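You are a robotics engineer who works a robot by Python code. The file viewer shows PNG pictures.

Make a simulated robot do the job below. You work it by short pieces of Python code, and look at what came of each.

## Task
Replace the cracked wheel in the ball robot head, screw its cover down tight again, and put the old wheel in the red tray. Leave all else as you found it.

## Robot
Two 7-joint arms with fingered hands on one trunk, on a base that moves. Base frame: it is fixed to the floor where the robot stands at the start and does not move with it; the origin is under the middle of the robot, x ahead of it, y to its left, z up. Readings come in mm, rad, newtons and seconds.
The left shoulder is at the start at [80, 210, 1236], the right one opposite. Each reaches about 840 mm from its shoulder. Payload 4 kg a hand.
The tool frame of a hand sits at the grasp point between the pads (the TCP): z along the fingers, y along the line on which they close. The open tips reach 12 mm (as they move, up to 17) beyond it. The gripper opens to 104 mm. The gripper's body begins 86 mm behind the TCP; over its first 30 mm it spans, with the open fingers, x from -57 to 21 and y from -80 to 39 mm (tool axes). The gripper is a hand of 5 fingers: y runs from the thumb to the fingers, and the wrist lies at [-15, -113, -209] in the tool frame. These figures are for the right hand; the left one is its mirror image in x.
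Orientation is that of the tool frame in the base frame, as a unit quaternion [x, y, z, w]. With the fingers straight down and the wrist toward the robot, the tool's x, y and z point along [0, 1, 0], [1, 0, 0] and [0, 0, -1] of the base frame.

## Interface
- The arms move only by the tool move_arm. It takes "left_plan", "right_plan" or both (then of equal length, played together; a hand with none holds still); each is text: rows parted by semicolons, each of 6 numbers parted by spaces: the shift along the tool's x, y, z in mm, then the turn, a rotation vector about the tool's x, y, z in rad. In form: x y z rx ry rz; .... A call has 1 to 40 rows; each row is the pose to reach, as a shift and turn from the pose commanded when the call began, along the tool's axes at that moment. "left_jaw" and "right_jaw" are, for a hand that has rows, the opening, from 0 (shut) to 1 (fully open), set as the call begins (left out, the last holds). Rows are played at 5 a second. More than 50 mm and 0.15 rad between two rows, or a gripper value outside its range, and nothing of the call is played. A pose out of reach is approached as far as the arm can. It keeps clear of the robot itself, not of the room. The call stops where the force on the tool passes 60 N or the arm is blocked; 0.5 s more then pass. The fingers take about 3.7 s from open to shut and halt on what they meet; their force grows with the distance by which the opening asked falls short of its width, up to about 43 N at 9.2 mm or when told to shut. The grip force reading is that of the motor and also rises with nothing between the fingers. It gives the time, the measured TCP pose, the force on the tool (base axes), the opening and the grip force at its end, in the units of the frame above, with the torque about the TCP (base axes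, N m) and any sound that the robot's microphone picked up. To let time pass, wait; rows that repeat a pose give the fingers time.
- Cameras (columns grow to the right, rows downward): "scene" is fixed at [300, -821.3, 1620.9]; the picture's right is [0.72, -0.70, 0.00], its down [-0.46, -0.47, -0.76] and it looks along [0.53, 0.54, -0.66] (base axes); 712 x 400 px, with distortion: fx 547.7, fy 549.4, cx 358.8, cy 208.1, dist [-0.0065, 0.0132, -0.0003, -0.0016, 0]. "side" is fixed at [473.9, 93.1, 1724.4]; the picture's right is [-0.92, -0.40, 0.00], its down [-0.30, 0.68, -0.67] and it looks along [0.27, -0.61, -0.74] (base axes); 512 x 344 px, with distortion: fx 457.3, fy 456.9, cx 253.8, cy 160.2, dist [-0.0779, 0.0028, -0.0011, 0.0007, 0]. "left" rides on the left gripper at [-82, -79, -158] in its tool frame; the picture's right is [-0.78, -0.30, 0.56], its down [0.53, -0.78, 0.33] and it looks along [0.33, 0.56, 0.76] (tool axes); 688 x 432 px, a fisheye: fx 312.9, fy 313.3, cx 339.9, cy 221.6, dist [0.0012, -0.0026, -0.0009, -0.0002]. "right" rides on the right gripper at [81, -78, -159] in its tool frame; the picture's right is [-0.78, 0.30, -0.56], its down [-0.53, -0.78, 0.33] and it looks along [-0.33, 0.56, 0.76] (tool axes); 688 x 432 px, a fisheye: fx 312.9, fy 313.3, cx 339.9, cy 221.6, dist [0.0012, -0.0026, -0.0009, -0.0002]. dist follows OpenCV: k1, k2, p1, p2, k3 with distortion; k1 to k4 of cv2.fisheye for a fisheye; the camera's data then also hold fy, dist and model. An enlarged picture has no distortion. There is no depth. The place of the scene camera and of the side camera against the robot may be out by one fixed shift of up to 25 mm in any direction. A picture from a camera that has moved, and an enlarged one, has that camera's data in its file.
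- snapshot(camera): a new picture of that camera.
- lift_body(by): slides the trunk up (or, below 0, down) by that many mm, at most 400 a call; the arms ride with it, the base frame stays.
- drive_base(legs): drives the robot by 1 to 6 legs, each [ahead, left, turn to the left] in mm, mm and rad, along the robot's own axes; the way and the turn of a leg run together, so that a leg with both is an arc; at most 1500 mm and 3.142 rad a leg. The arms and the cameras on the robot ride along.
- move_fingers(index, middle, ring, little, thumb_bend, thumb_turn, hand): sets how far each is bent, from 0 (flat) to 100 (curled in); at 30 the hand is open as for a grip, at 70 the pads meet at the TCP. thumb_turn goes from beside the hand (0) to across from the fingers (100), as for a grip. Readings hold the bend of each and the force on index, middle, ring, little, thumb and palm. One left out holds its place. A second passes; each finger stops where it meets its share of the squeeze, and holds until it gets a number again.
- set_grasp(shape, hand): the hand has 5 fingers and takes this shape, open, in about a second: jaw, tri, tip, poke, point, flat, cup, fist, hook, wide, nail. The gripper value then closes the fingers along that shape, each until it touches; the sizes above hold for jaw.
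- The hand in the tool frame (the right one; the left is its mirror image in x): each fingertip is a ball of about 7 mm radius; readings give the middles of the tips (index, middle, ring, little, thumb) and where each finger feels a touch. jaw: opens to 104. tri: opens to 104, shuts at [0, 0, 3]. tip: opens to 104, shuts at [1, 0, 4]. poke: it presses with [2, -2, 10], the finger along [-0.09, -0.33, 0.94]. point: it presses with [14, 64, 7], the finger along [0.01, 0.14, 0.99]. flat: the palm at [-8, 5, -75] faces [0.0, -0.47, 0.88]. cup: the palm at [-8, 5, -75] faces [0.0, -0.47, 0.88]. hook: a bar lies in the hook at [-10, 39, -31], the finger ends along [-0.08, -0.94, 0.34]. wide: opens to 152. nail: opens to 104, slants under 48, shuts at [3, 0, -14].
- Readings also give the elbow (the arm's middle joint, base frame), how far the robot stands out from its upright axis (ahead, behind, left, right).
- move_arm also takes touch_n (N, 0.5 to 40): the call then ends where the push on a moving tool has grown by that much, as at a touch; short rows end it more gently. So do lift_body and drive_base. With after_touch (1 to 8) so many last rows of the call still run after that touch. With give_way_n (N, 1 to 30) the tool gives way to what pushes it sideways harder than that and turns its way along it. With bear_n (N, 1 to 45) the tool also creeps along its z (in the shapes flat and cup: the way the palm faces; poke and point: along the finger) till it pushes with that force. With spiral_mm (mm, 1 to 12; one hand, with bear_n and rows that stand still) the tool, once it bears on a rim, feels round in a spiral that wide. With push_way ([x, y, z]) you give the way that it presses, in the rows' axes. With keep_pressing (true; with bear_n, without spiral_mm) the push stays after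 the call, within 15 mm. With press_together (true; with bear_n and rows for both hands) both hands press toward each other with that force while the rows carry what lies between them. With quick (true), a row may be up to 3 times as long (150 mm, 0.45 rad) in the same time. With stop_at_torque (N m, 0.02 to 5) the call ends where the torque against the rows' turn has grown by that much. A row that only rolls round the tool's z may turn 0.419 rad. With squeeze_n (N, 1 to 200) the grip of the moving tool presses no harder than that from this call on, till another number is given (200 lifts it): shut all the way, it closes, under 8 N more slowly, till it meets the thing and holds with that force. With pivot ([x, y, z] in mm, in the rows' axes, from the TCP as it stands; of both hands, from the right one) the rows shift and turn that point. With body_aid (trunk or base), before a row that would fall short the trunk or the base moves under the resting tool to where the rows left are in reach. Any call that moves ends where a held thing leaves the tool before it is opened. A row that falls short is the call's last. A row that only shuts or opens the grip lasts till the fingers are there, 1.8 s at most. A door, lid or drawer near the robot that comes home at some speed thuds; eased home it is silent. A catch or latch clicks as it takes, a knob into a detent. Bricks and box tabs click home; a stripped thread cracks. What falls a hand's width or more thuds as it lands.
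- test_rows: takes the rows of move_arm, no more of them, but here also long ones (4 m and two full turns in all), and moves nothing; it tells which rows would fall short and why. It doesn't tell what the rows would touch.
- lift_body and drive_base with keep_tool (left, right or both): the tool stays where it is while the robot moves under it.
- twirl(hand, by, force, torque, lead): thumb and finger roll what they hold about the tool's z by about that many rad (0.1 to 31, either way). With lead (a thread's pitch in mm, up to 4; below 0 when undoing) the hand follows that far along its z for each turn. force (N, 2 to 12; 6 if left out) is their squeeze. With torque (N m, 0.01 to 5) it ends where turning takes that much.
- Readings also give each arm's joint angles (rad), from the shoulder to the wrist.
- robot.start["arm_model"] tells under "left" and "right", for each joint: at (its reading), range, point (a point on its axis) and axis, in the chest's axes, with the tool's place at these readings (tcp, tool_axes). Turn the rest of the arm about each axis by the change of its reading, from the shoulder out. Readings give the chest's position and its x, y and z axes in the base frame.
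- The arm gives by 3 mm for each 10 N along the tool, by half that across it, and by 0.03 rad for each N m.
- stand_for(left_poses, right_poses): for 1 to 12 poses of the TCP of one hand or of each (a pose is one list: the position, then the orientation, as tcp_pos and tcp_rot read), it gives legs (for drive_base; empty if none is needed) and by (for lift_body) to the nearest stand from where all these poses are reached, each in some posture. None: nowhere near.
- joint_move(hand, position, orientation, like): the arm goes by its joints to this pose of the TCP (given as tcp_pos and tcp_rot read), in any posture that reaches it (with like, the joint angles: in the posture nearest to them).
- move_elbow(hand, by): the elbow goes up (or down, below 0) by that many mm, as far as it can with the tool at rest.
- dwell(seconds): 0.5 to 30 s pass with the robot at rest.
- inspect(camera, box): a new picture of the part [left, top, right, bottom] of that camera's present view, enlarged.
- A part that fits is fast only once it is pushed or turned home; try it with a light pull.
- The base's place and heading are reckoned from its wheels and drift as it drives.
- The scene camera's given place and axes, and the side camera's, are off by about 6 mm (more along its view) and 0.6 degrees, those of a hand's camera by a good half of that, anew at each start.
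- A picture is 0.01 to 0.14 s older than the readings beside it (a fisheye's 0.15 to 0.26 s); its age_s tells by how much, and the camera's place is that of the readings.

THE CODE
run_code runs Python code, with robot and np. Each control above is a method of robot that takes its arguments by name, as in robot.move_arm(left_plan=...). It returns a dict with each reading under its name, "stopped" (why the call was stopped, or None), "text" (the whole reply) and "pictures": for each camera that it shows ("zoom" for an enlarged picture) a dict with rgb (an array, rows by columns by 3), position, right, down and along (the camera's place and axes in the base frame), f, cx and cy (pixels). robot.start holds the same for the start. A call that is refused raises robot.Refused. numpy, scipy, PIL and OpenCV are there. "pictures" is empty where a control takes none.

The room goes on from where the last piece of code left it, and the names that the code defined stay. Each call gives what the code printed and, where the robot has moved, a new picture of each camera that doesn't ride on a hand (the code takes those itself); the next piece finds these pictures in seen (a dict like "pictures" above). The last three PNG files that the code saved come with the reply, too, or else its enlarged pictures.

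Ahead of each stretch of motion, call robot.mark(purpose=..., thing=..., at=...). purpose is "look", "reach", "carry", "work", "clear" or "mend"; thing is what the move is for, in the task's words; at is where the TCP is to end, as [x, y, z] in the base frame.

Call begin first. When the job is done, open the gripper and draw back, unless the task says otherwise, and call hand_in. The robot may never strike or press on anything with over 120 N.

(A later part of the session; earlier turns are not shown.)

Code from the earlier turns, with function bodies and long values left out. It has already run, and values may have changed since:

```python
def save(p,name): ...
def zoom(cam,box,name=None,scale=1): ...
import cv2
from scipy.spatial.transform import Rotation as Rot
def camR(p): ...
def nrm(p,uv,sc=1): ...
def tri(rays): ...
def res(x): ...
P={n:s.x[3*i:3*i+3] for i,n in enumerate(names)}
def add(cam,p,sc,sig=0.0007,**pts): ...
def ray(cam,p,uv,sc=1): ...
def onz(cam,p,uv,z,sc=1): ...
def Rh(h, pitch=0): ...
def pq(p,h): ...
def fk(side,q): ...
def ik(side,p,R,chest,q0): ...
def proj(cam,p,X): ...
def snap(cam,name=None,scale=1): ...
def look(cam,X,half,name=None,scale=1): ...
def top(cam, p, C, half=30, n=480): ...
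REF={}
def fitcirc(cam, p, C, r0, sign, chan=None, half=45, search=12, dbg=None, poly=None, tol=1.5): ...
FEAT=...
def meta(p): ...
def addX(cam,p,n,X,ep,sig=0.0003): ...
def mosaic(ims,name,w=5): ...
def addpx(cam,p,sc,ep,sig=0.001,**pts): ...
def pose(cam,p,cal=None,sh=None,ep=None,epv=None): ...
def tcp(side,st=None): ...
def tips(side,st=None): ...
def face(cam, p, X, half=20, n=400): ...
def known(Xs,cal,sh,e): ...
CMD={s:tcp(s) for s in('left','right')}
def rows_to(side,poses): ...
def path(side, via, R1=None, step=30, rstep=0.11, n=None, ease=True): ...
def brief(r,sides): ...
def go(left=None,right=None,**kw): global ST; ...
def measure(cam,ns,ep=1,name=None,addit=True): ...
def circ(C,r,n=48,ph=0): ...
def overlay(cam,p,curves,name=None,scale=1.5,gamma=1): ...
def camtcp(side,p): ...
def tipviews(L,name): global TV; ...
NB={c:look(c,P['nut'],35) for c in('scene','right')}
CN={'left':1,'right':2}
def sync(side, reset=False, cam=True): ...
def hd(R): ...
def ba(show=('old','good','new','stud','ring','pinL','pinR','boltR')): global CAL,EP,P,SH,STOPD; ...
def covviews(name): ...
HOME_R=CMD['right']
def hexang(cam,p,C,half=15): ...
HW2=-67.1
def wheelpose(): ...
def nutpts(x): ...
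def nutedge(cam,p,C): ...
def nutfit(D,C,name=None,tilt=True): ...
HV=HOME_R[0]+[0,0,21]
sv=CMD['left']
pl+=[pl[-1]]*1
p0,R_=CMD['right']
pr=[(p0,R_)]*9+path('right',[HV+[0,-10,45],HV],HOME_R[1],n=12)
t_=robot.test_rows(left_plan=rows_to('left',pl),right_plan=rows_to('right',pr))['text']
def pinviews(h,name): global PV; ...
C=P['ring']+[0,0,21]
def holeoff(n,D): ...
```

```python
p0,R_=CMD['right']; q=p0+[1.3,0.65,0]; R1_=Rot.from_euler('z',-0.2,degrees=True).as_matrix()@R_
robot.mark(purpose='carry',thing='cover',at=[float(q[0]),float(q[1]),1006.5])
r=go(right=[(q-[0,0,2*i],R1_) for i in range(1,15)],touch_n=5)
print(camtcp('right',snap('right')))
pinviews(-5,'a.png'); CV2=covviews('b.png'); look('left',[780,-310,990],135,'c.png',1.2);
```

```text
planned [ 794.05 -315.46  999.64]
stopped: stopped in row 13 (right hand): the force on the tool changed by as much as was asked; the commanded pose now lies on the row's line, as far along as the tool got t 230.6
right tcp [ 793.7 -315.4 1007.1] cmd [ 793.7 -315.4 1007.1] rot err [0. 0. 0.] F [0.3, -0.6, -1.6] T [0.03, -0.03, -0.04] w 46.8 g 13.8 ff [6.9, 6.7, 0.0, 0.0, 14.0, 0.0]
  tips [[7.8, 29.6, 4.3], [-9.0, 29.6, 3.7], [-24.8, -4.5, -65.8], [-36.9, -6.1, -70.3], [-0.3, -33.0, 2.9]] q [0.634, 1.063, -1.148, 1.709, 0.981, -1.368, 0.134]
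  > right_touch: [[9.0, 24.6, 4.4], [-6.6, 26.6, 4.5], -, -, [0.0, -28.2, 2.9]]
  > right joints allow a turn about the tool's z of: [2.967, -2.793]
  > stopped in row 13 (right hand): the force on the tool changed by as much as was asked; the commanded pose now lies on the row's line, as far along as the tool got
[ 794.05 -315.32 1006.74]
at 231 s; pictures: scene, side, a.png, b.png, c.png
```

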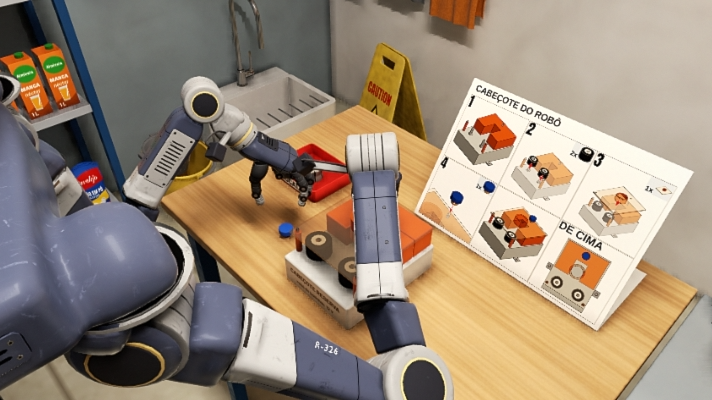

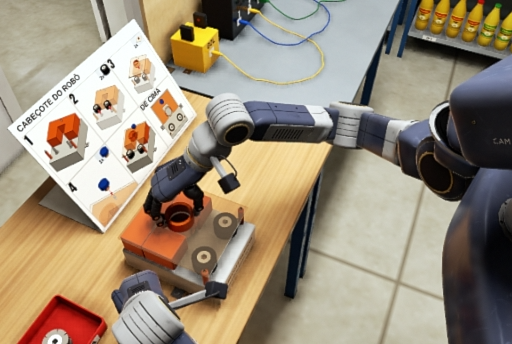

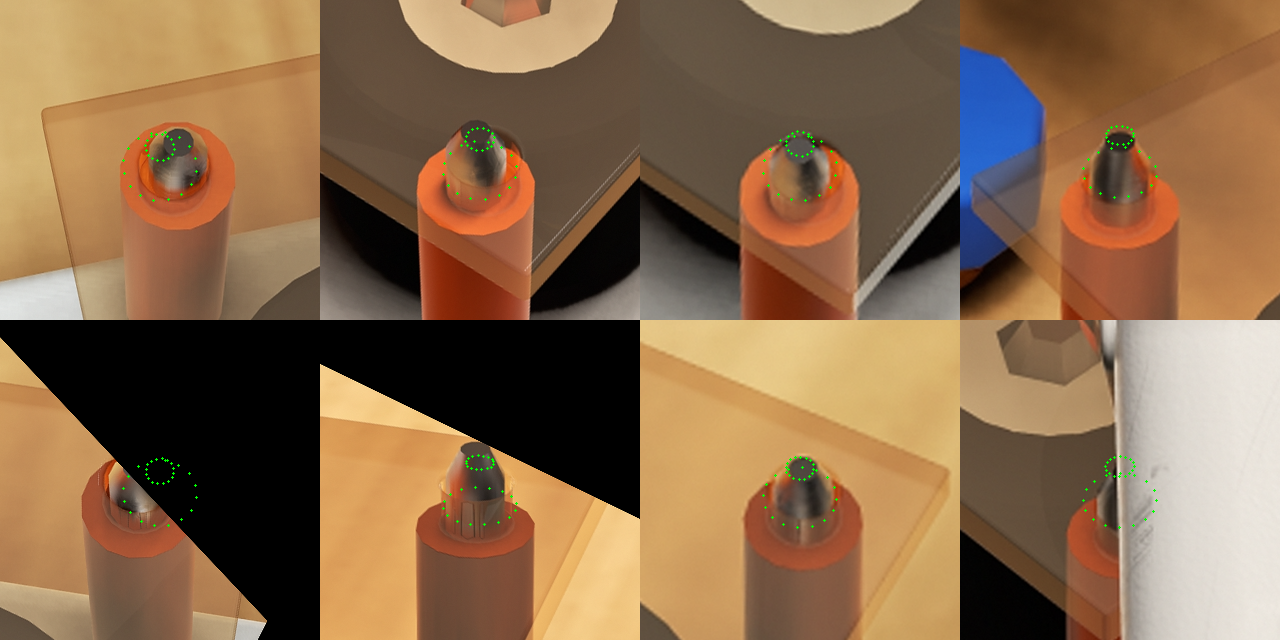

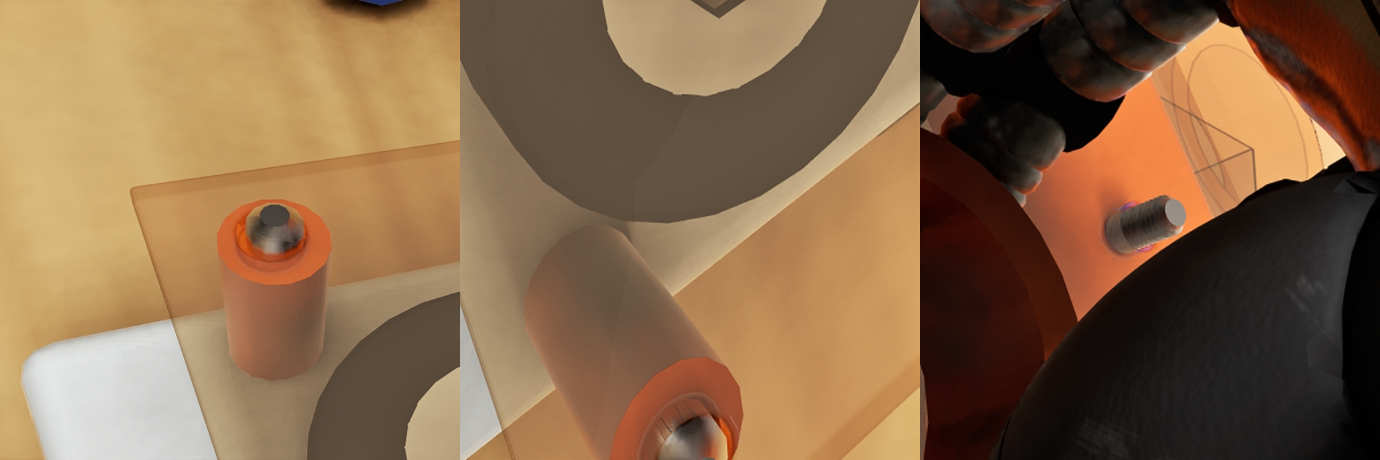

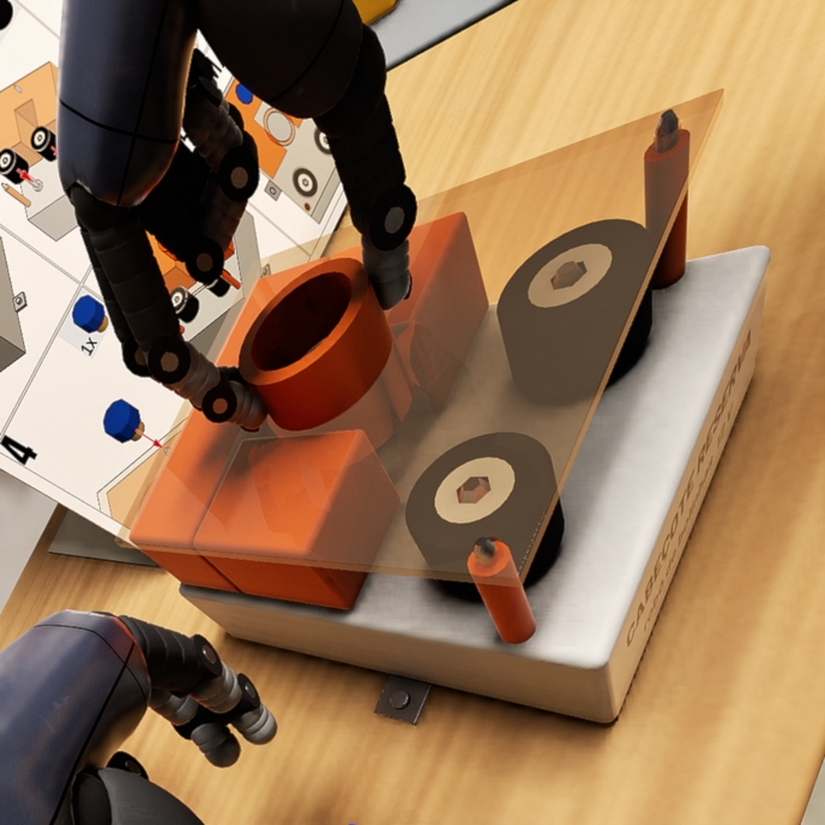

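```python
NR,NT=15.1,10.6
x0=nutfit({c:REF[c,'nut'] for c in('scene','side')}|{'right':NB['right']},P['nut']+[0,0,1],'b.png',tilt=False)
C=np.array([744,-139.5,900.5])
ND={c:look(c,C,35) for c in('scene','left')}
NX=nutfit(ND,C,'a.png',tilt=False)
for c in ND:
    x=nutfit({c:ND[c]},NX[:3],tilt=False); t=pose(c,ND[c])[1]; print(c,t+(x[:3]-t)*(x0[2]-109.3-t[2])/(x[2]-t[2]))
CN['left']=0; sync('left'); print(CMD['left'][0],hd(CMD['left'][1]))
```

```text
nut [ 860.8  -317.43 1009.93   -0.32   -0.      0.  ] inliers 0.42
nut [ 745.35 -138.52  899.07   11.27   -0.     -0.  ] inliers 0.41
nut [ 755.11 -122.41  881.6    11.99    0.     -0.  ] inliers 0.68
scene [ 743.18 -139.8   900.63]
nut [ 749.31 -138.24  891.98   12.98    0.      0.  ] inliers 0.58
left [ 745.17 -138.55  900.63]
[ 740.62 -138.87  977.52] (-40.3, array([ 0.11, -0.04]))
at 231 s; pictures: b.png, a.png
```

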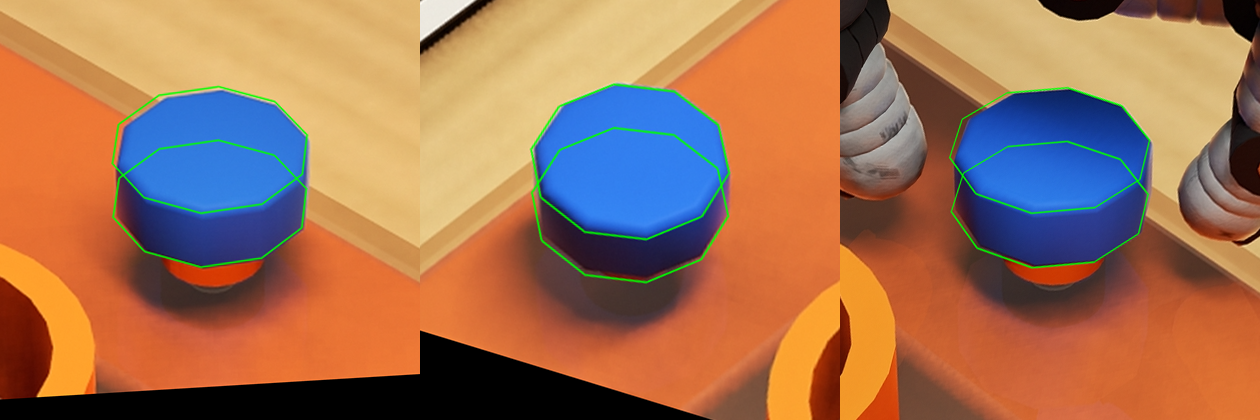

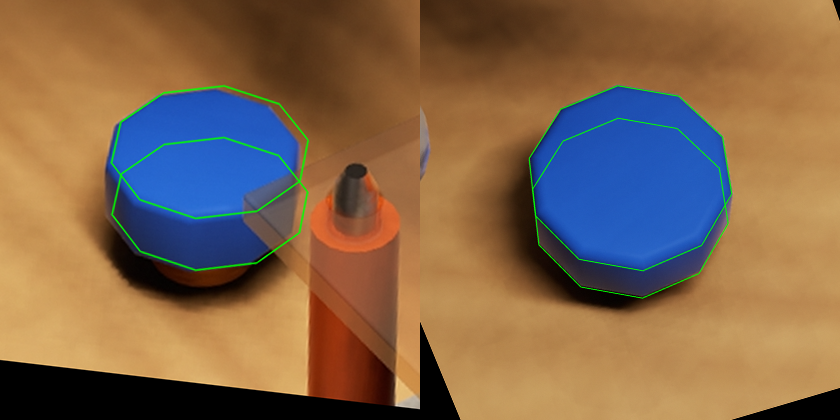

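```python
CMD['right']=(np.array([794.0,-315.4,1006.8]),R1_); CN['right']=4
HG=-42; NG=np.array([743.4,-138.6,898.8])+Rh(HG)[:,1]*1.0
robot.mark(purpose='reach',thing="cover's thumb screw",at=NG.tolist())
r=robot.set_grasp(shape='tip',hand='left'); ST=r; sync('left')
p0,R_=CMD['right']; AWAY=np.array([760,-620,1060.])
pr=[(p0,R_)]*4+[(p0+[0,0,10],R_),(p0+[0,0,26],R_)]
sv=CMD['right']; CMD['right']=pr[-1]; pr+=path('right',[p0+[0,0,85],AWAY],Rh(38),n=11); CMD['right']=sv
pl=path('left',[NG+[0,0,55],NG+[0,0,24]],Rh(HG),n=len(pr))
t_=robot.test_rows(left_plan=rows_to('left',pl),right_plan=rows_to('right',pr))['text']; print(t_)
if t_.startswith('every row'):
    r=go(left=pl,right=pr,left_jaw=0.46,right_jaw=0.74)
    for s_ in('left','right'):
        for t,R in sync(s_): print(s_,t,hd(R))
    C=np.array([743.4,-138.6,900.5]); ims=[]
    for c in('left','scene'):
        p=look(c,C,35); x=nutfit({c:p},C,tilt=False); t=pose(c,p)[1]; print(c,t+(x[:3]-t)*(900.6-t[2])/(x[2]-t[2]))
    look('left',C,50,'a.png'); snap('right','b.png')
```

```text
every row is in reach
left fingertips at the last pose, as now bent (base frame): [[787.0, -179.0, 920.0], [748.0, -130.0, 969.0], [756.0, -116.0, 977.0], [762.0, -107.0, 984.0], [700.0, -99.0, 921.0]]
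right fingertips at the last pose, as now bent (base frame): [[777.0, -594.0, 1057.0], [788.0, -608.0, 1057.0], [771.0, -641.0, 1127.0], [777.0, -652.0, 1131.0], [733.0, -640.0, 1058.0]]
stopped: None t 236.4
left tcp [ 744.9 -141.1  921.9] cmd [ 744.14 -139.27  922.8 ] rot err [0.06 0.15 0.05] F [-0.6, 0.4, -0.2] T [0.04, -0.01, 0.0] w 46.9 g 0.0 ff [0.0, 0.0, 0.0, 0.0, 0.0, 0.1]
  tips [[-0.1, 31.2, 3.2], [9.2, -3.3, -46.7], [26.1, -6.9, -54.2], [37.1, -7.9, -62.6], [-0.7, -31.9, 3.3]] q [0.023, 0.335, -0.136, 1.841, 0.396, -1.609, -0.475]
right tcp [ 761.1 -619.9 1061.1] cmd [ 760. -620. 1060.] rot err [-0.21  0.1   0.05] F [0.1, 0.7, -0.1] T [0.02, 0.01, -0.01] w 76.9 g 0.1 ff [0.0, 0.0, 0.0, 0.1, 0.1, 0.1]
  tips [[8.4, 45.9, 4.1], [-8.9, 44.5, 4.0], [-24.8, -6.8, -55.8], [-36.2, -8.3, -62.0], [-0.6, -45.8, 3.0]] q [1.203, 1.14, -0.862, 1.477, 1.388, -1.641, -0.602]
  > left joints allow a turn about the tool's z of: [3.142, -3.84]
  > right joints allow a turn about the tool's z of: [2.618, -1.745]
left [ 744.9 -141.1  921.9] (-41.95, array([-0.15,  0.06]))
left [ 744.6  -140.26  920.51] (-41.81, array([-0.25,  0.05]))
right [ 761.1 -619.9 1061.1] (38.05, array([-0.1 , -0.21]))
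right [ 760.13 -620.61 1060.64] (37.97, array([-0.33, -0.28]))
nut [ 747.79 -138.77  894.36   12.47    0.      0.  ] inliers 0.75
left [ 744.08 -139.01  900.6 ]
nut [ 754.56 -123.23  882.52   11.89    0.     -0.  ] inliers 0.68
scene [ 743.23 -139.75  900.6 ]
at 236 s; pictures: scene, side, a.png, b.png
```

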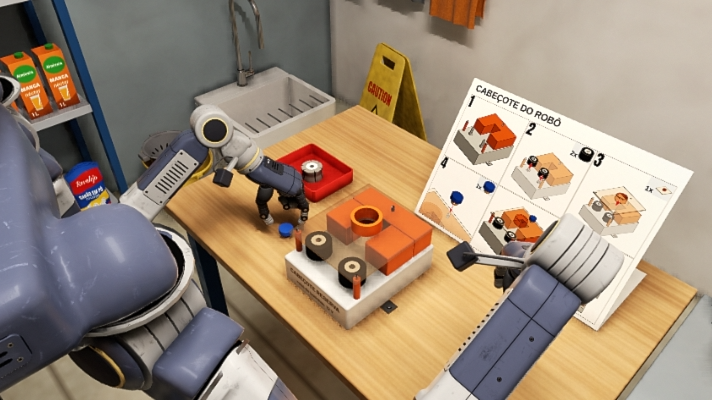

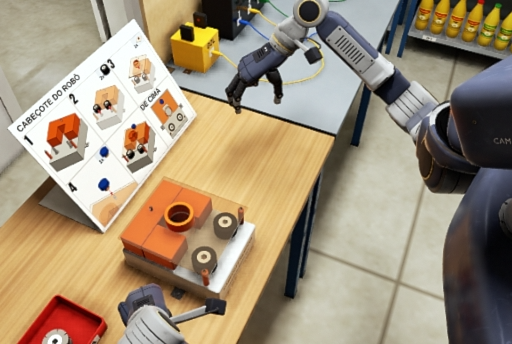

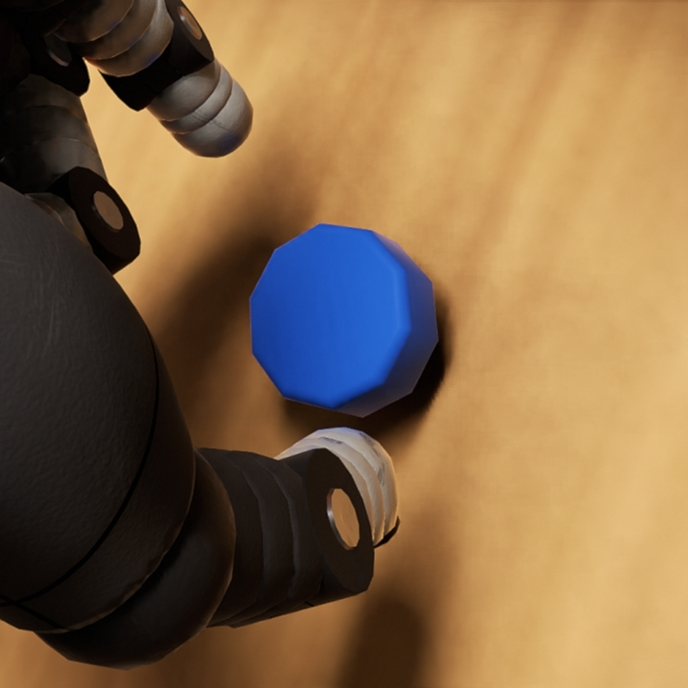

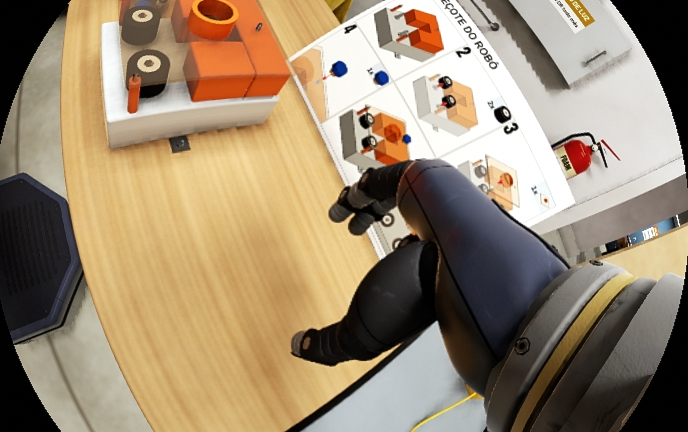

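```python
NG=np.array([744.4,-139.7,899.0])
robot.mark(purpose='reach',thing="cover's thumb screw",at=NG.tolist())
r=go(left=path('left',[NG],Rh(HG),step=5),touch_n=3)
if not r['stopped']:
    sync('left')
    r=go(left=[CMD['left']]*5,left_jaw=0,squeeze_n=9); sync('left')
    C=np.array([743.7,-139,900.5])
    for c in('left','scene'):
        p=look(c,C,35); x=nutfit({c:p},C,tilt=False); t=pose(c,p)[1]; print(c,t+(x[:3]-t)*(900.6-t[2])/(x[2]-t[2]))
    NL0=look('left',CMD['left'][0],40,'a.png'); look('scene',C-[0,0,8],40,'b.png'); print(camtcp('left',NL0))
```

```text
stopped: None t 237.8
left tcp [ 744.4 -139.7  900.4] cmd [ 744.4 -139.7  899. ] rot err [0.06 0.15 0.05] F [-0.3, 0.6, 0.1] T [0.0, -0.02, -0.03] w 46.9 g 0.0 ff [0.1, 0.0, 0.0, 0.0, 0.1, 0.0]
  tips [[-0.1, 31.2, 3.2], [9.2, -3.3, -46.7], [26.1, -6.9, -54.2], [37.1, -7.9, -62.6], [-0.7, -31.9, 3.3]] q [0.028, 0.286, -0.138, 1.812, 0.391, -1.538, -0.51]
  > left joints allow a turn about the tool's z of: [3.142, -3.84]
stopped: None t 240.4
left tcp [ 744.4 -139.8  900.6] cmd [ 744.26 -139.76  899.15] rot err [0.05 0.09 0.02] F [-0.3, 1.0, 1.0] T [0.02, -0.03, 0.0] w 24.2 g 8.6 ff [7.6, 0.0, 0.0, 0.0, 7.9, 0.0]
  tips [[-0.7, 18.0, 4.7], [8.9, -3.0, -57.7], [25.1, -6.0, -64.3], [36.9, -7.3, -70.6], [-0.8, -20.6, 2.3]] q [0.028, 0.286, -0.138, 1.812, 0.391, -1.538, -0.508]
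  > left_mean force: [0.1, 0.04, 0.16]
  > left_touch: [[-0.4, 14.0, 3.4], -, -, -, [1.1, -15.5, 3.5]]
  > right_mean force: [0.0, -0.1, -0.07]
  > left joints allow a turn about the tool's z of: [3.142, -3.84]
nut [ 746.62 -139.06  896.58   11.18    0.      0.  ] inliers 0.71
left [ 743.88 -139.23  900.6 ]
nut [ 755.08 -122.49  882.11   11.46    0.     -0.  ] inliers 0.66
scene [ 743.48 -139.39  900.6 ]
[ 743.6  -140.31  899.31]
at 240 s; pictures: scene, side, a.png, b.png
```

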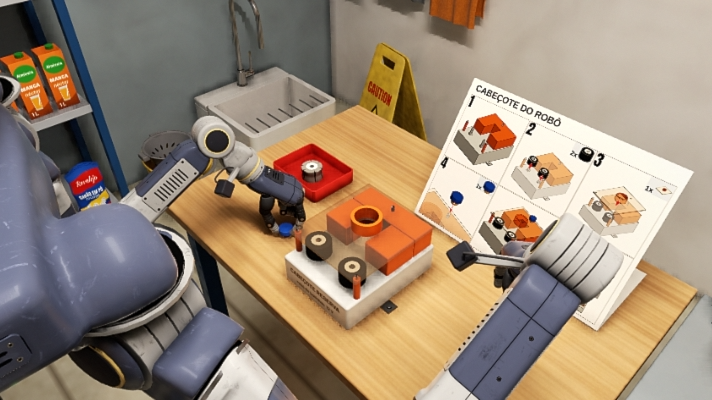

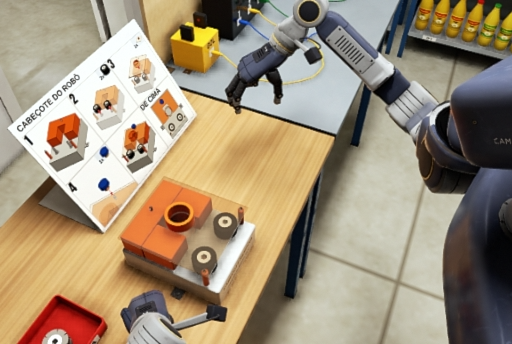

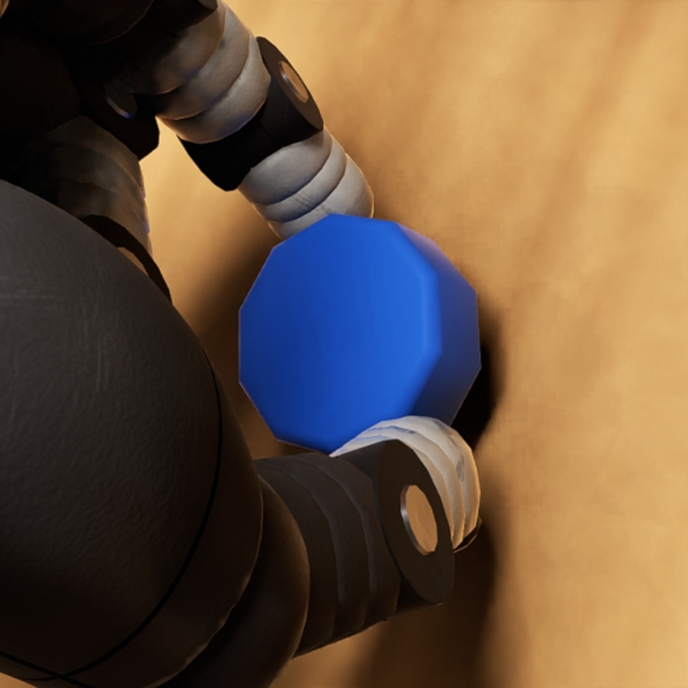

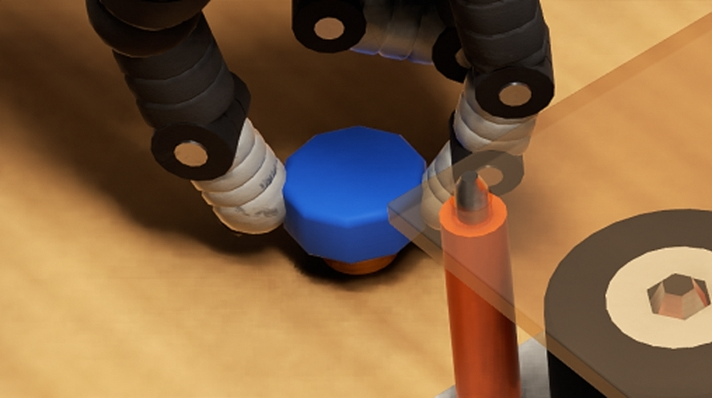

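```python
STUD=P['stud'].copy(); HS=-5
HVN=np.r_[STUD[:2],1024]+Rh(HS)[:,1]*0.8
robot.mark(purpose='carry',thing="cover's thumb screw",at=HVN.tolist())
p0,R_=CMD['left']
pl=path('left',[p0+[0,0,170],[830,-200,1075],HVN+[0,0,55],HVN],Rh(HS),step=24)
print([(p.round()) for p,R in pl])
t_=robot.test_rows(left_plan=rows_to('left',pl))['text']; print(t_)
def nutviews(zb,name,cams=('scene','right','side','left')):
    global NV
    ims=[]; NV={}
    for c in cams:
        C=np.r_[STUD[:2],zb+6]; p=look(c,C,38); q=dict(p); NV[c]=p
        q['rgb']=overlay(c,p,[circ(np.r_[STUD[:2],zb],7.6),circ(np.r_[STUD[:2],zb+20],14.8),np.array([np.r_[STUD[:2],980],np.r_[STUD[:2],zb+20]])],None,1,0.75)
        ims.append(face(c,q,C,28,560)[0])
    mosaic(ims,name,2)
if t_.startswith('every row'):
    r=go(left=pl,left_jaw=0,squeeze_n=9)
    for t,R in sync('left'): print(t,hd(R))
    nutviews(1024-19.3,'a.png')
```

```text
[array([ 744., -140.,  913.]), array([ 745., -141.,  930.]), array([ 748., -142.,  951.]), array([ 752., -146.,  974.]), array([ 759., -153.,  997.]), array([ 770., -163., 1020.]), array([ 784., -179., 1039.]), array([ 799., -198., 1053.]), array([ 814., -220., 1061.]), array([ 828., -243., 1064.]), array([ 841., -266., 1063.]), array([ 850., -287., 1059.]), array([ 857., -304., 1050.]), array([ 861., -315., 1037.]), array([ 862., -318., 1024.])]
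every row is in reach
left fingertips at the last pose, as now bent (base frame): [[879.0, -320.0, 1020.0], [859.0, -308.0, 1082.0], [857.0, -292.0, 1088.0], [858.0, -280.0, 1094.0], [840.0, -315.0, 1021.0]]
stopped: None t 243.9
left tcp [ 861.4 -318.1 1023.5] cmd [ 861.69 -318.08 1024.  ] rot err [-0.18 -0.32 -0.11] F [0.6, 0.2, -0.6] T [0.01, -0.01, 0.0] w 24.3 g 8.8 ff [8.3, 0.0, 0.0, 0.0, 8.3, 0.0]
  tips [[-0.1, 18.4, 3.3], [8.9, -2.4, -58.0], [25.0, -5.9, -64.7], [36.9, -7.3, -70.6], [-1.0, -20.4, 3.6]] q [-0.45, 0.986, -0.264, 1.194, -0.12, -1.599, 0.543]
  > left_touch: [[0.4, 14.2, 4.3], -, -, -, [0.4, -15.4, 2.6]]
  > left joints allow a turn about the tool's z of: [1.92, -1.222]
[ 861.4 -318.1 1023.5] (-5.11, array([ 0.32, -0.18]))
[ 860.72 -318.39 1023.45] (-5.02, array([ 0.24, -0.09]))
at 244 s; pictures: scene, side, a.png
```

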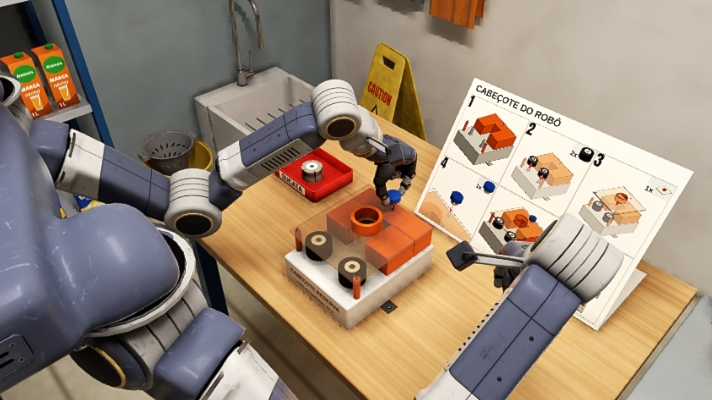

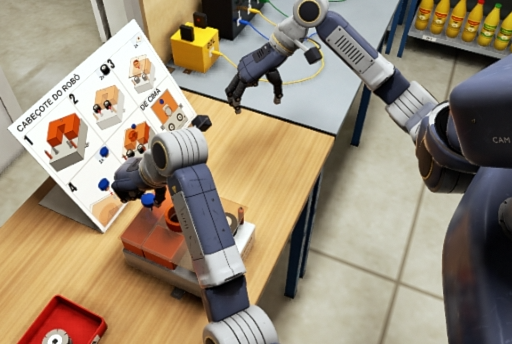

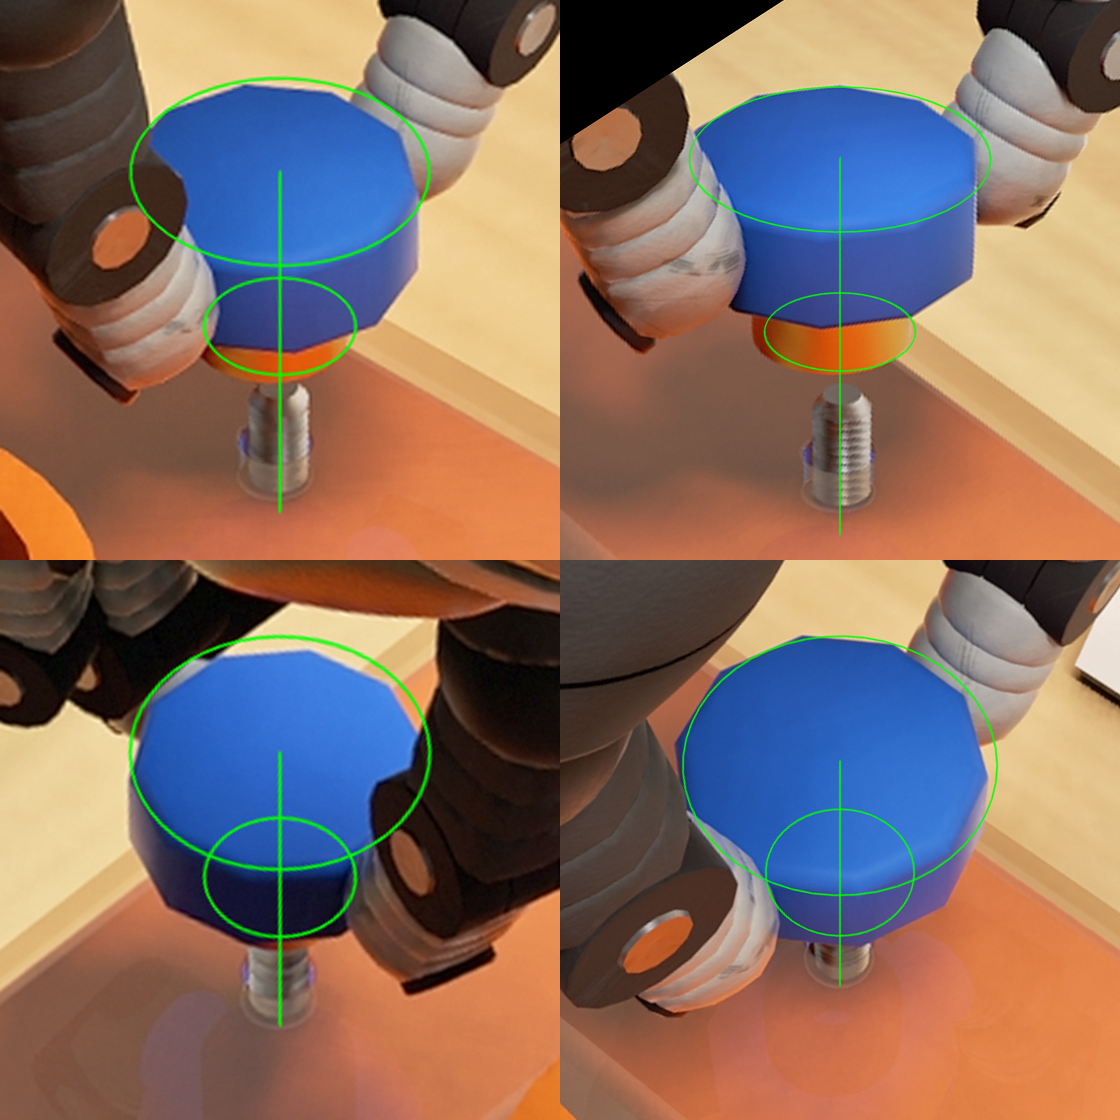

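```python
p0,R_=CMD['left']; q=p0+[0.6,-0.65,0]
robot.mark(purpose='carry',thing="cover's thumb screw",at=[float(q[0]),float(q[1]),1012.5])
r=go(left=[(q-[0,0,1.5*i],R_) for i in range(1,12)],touch_n=2.5)
print(camtcp('left',snap('left'))); Q_=q.copy(); RS=R_
nutviews(993.5,'a.png')
```

```text
planned [ 862.19 -318.76 1007.41]
stopped: stopped in row 9 (left hand): the force on the tool changed by as much as was asked; the commanded pose now lies on the row's line, as far along as the tool got t 246.1
left tcp [ 862.  -318.7 1012.6] cmd [ 862.  -318.7 1012.6] rot err [0. 0. 0.] F [0.3, -1.5, -0.3] T [0.0, 0.02, 0.02] w 24.3 g 8.6 ff [8.5, 0.0, 0.0, 0.0, 8.3, 0.0]
  tips [[-0.1, 18.4, 3.3], [8.9, -2.4, -58.0], [25.0, -5.9, -64.7], [36.9, -7.3, -70.6], [-0.1, -20.9, 3.4]] q [-0.45, 0.967, -0.265, 1.189, -0.122, -1.576, 0.548]
  > left_touch: [[1.4, 13.9, 3.5], -, -, -, [0.3, -15.3, 3.5]]
  > left joints allow a turn about the tool's z of: [1.92, -1.222]
  > stopped in row 9 (left hand): the force on the tool changed by as much as was asked; the commanded pose now lies on the row's line, as far along as the tool got
[ 862.68 -319.78 1012.09]
at 246 s; pictures: scene, side, a.png
```

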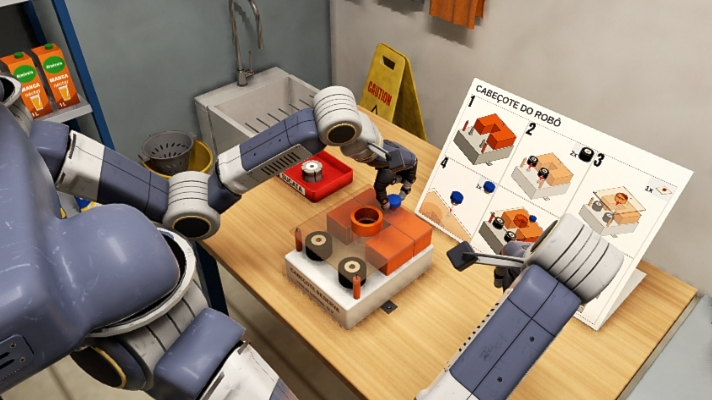

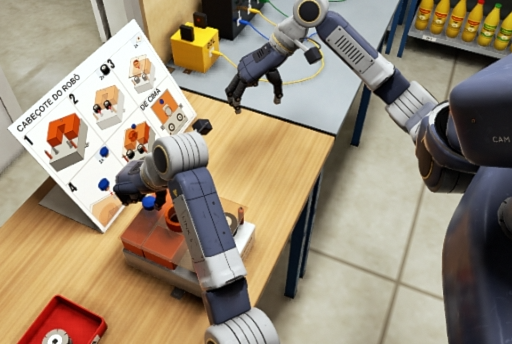

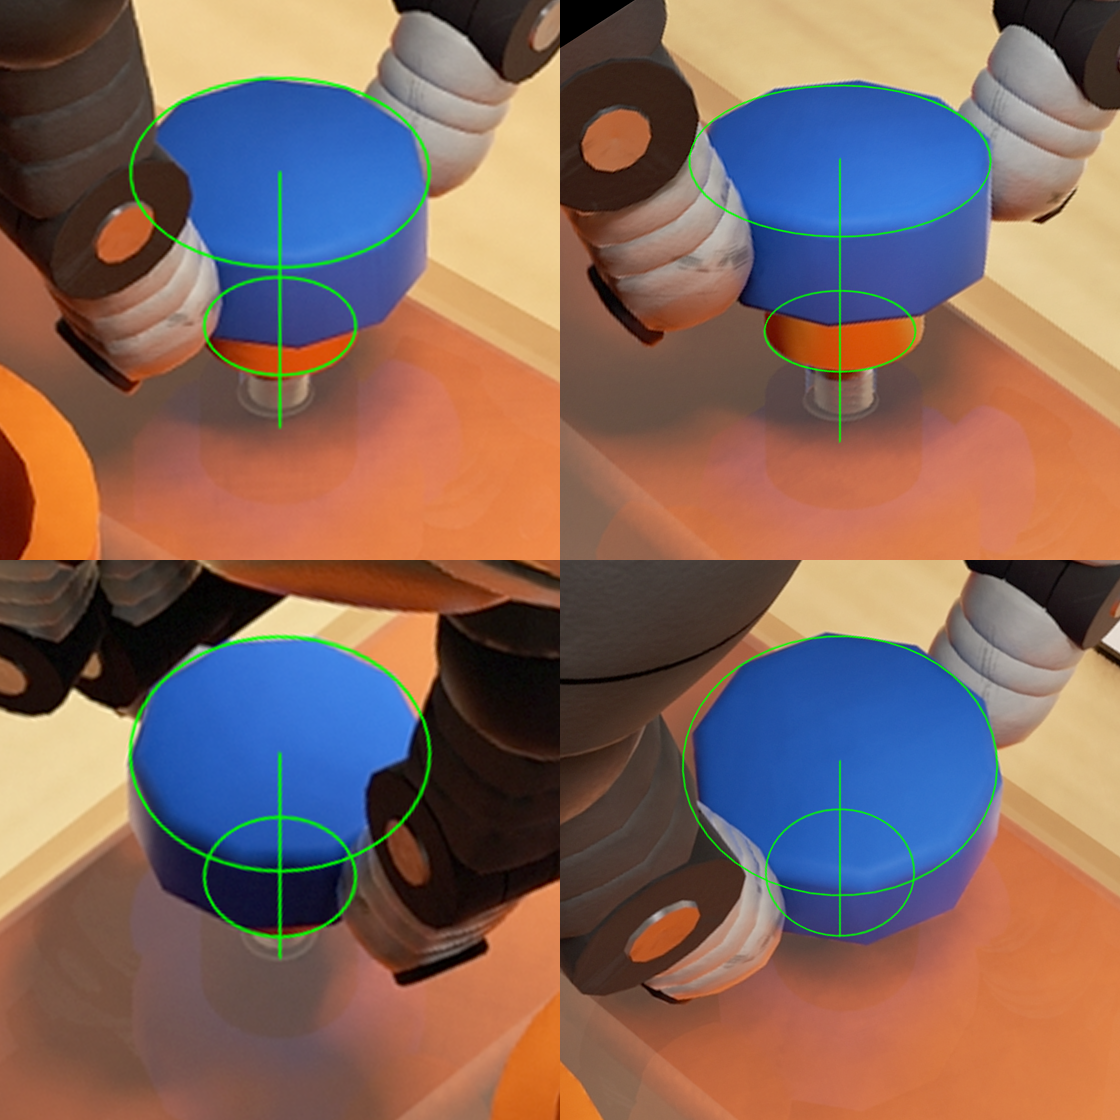

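```python
CMD['left']=(np.array([862.25,-319.0,1012.4]),RS); CN['left']=6
AX=np.array([861.1,-318.2])
hs=np.linspace(HS,-100,14)[1:]
pl=[(np.r_[AX,1011.3-0.27*(i+1)/13]+Rh(h)[:,1]*0.7,Rh(h)) for i,h in enumerate(hs)]
robot.mark(purpose='work',thing="cover's thumb screw",at=pl[-1][0].tolist())
t_=robot.test_rows(left_plan=rows_to('left',pl))['text']; print(t_)
if t_.startswith('every row'):
    r=go(left=pl,stop_at_torque=0.15); print(camtcp('left',snap('left')))
    nutviews(993.25,'a.png')
```

```text
every row is in reach
left fingertips at the last pose, as now bent (base frame): [[857.0, -336.0, 1008.0], [869.0, -317.0, 1070.0], [886.0, -317.0, 1077.0], [898.0, -318.0, 1082.0], [865.0, -297.0, 1009.0]]
stopped: None t 249.5
left tcp [ 859.6 -319.4 1013. ] cmd [ 860.98 -318.89 1011.03] rot err [-0.23  0.02 -0.21] F [-1.7, -0.4, 1.2] T [0.0, 0.0, 0.04] w 24.1 g 8.8 ff [8.0, 0.0, 0.1, 0.0, 8.8, 0.0]
  tips [[-0.1, 18.4, 3.3], [8.9, -2.4, -58.0], [25.0, -5.9, -64.7], [36.9, -7.3, -70.6], [0.2, -20.5, 3.2]] q [-0.276, 1.286, -0.19, 0.536, 0.822, -1.639, -1.265]
  > left_touch: [[0.2, 14.3, 3.4], -, -, -, [0.7, -15.8, 1.9]]
  > left joints allow a turn about the tool's z of: [0.175, -2.967]
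[ 859.21 -320.26 1012.55]
at 249 s; pictures: scene, side, a.png
```

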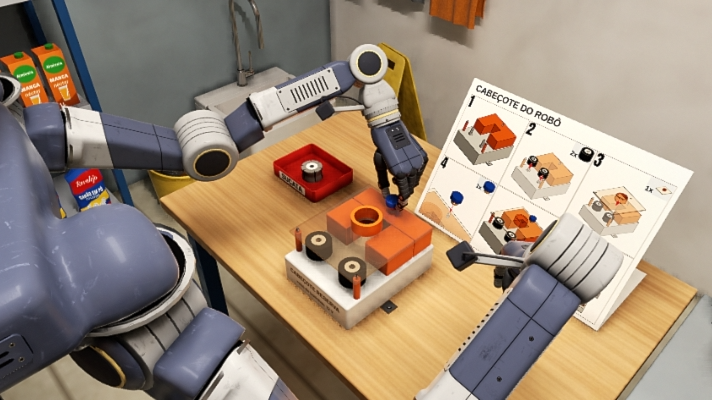

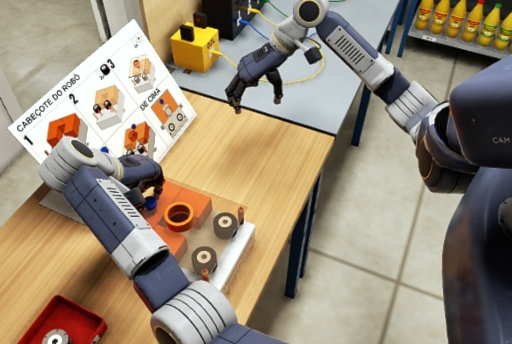

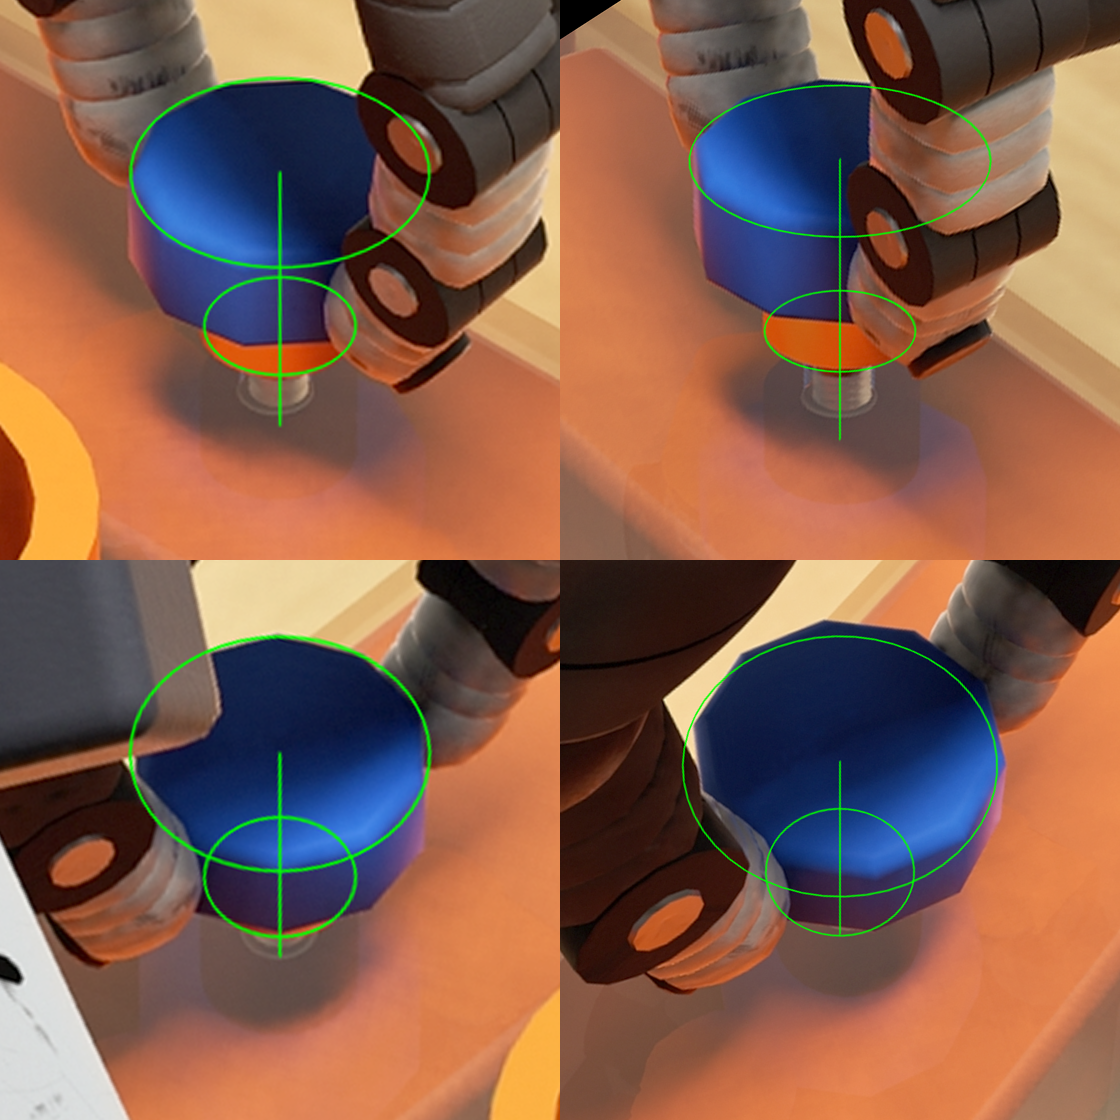

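```python
robot.mark(purpose='work',thing="cover's thumb screw",at=[861.1,-318.2,1008.5])
r=robot.twirl(hand='left',by=28,force=8,lead=1.0,torque=0.15); ST=r; brief(r,['left']); print(hd(tcp('left')[1]),camtcp('left',snap('left')))
nutviews(991.5,'a.png')
```

```text
stopped: None t 308.8
left tcp [ 861.3 -317.8 1008.6] cmd [ 860.98 -318.89 1011.03] rot err [-0.24 -0.09 -0.1 ] F [0.8, -1.3, -0.1] T [-0.01, -0.01, -0.01] w 29.9 g 0.0 ff [0.0, 0.0, 0.1, 0.0, 0.0, 0.0]
  tips [[-5.9, 22.4, 3.9], [8.2, -2.9, -51.5], [24.0, -6.0, -59.0], [36.0, -7.1, -65.2], [6.4, -24.9, 3.0]] q [-0.276, 1.281, -0.19, 0.534, 0.822, -1.634, -1.271]
  > fingers rolled: 19.094
  > strokes: 30
(-100.1, array([ 0.09, -0.24])) [ 860.71 -319.26 1008.59]
at 309 s; pictures: scene, side, a.png
```

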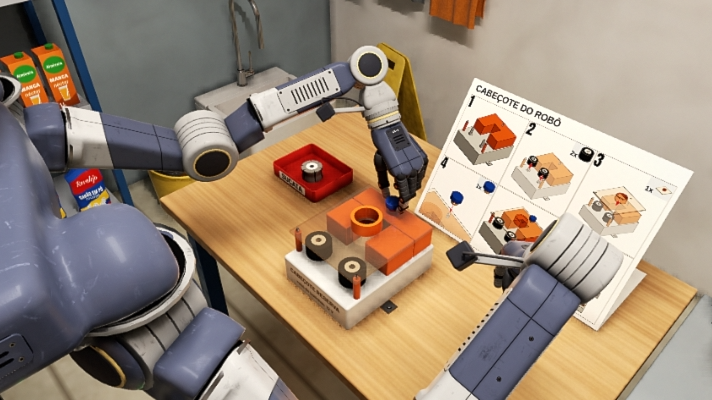

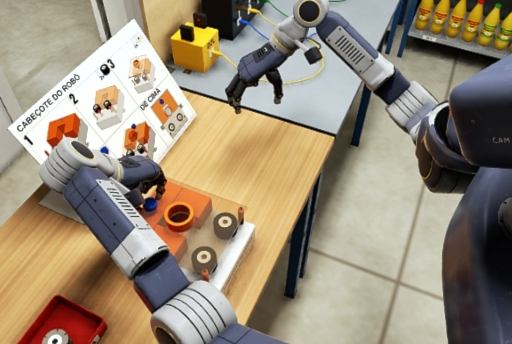

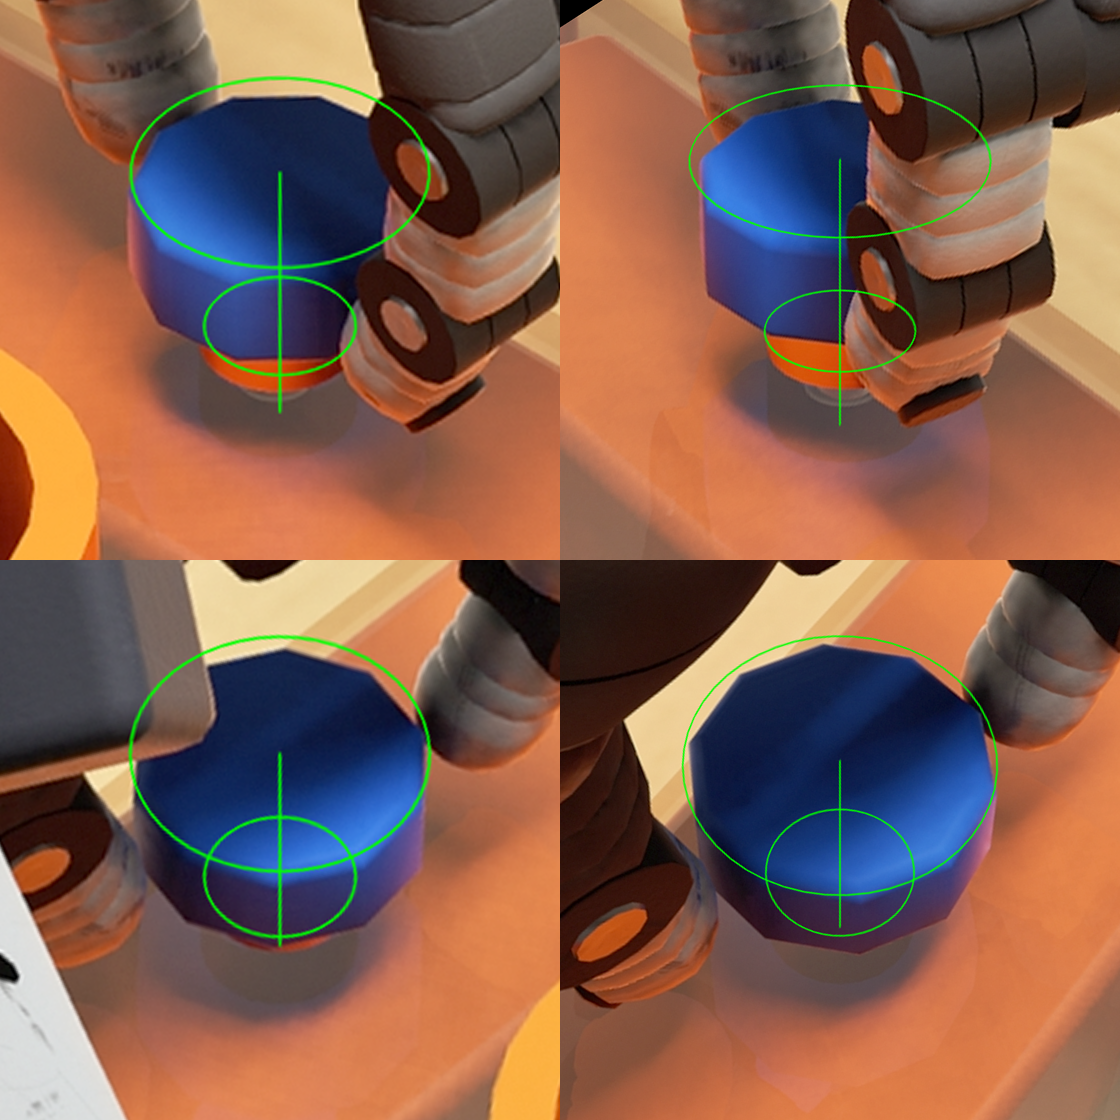

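```python
prev=NV['scene']
robot.mark(purpose='work',thing="cover's thumb screw",at=[861.1,-318.2,1008])
r=robot.twirl(hand='left',by=8,force=9,lead=1.0,torque=0.15); ST=r; brief(r,['left']); print(hd(tcp('left')[1]),camtcp('left',snap('left')))
nutviews(989.3,'b.png')
Cn=np.r_[STUD[:2],999]
mosaic([face('scene',p,Cn,22,440)[0] for p in (NB['scene'],prev,NV['scene'])],'a.png',3)
x=nutfit({'left':NV['left']},np.r_[STUD[:2],1010],tilt=False)
```

```text
stopped: the twist at the wrist rose to the torque asked for t 347.5
left tcp [ 861.4 -317.8 1013.5] cmd [ 860.98 -318.89 1011.03] rot err [-0.36  0.15 72.01] F [-0.9, 0.1, -0.4] T [-0.02, 0.0, 0.01] w 30.9 g 0.1 ff [0.1, 0.0, 0.1, 0.0, 0.0, 0.1]
  tips [[-0.3, 22.8, 4.6], [8.6, -4.1, -48.7], [24.5, -6.4, -58.3], [35.6, -8.2, -63.9], [0.7, -24.1, 3.1]] q [-0.37, 0.946, -0.229, 1.222, 0.136, -1.496, 0.122]
  > left_mean force: [-0.48, -1.87, -0.01]
  > right_mean force: [0.12, -0.01, -0.09]
  > fingers rolled: 3.683
  > strokes: 9
(-27.99, array([ 0.08, -0.35])) [ 860.1  -319.51 1013.04]
nut [ 863.78 -317.34 1005.93  -15.59   -0.      0.  ] inliers 0.66
at 348 s; pictures: scene, side, b.png, a.png
```

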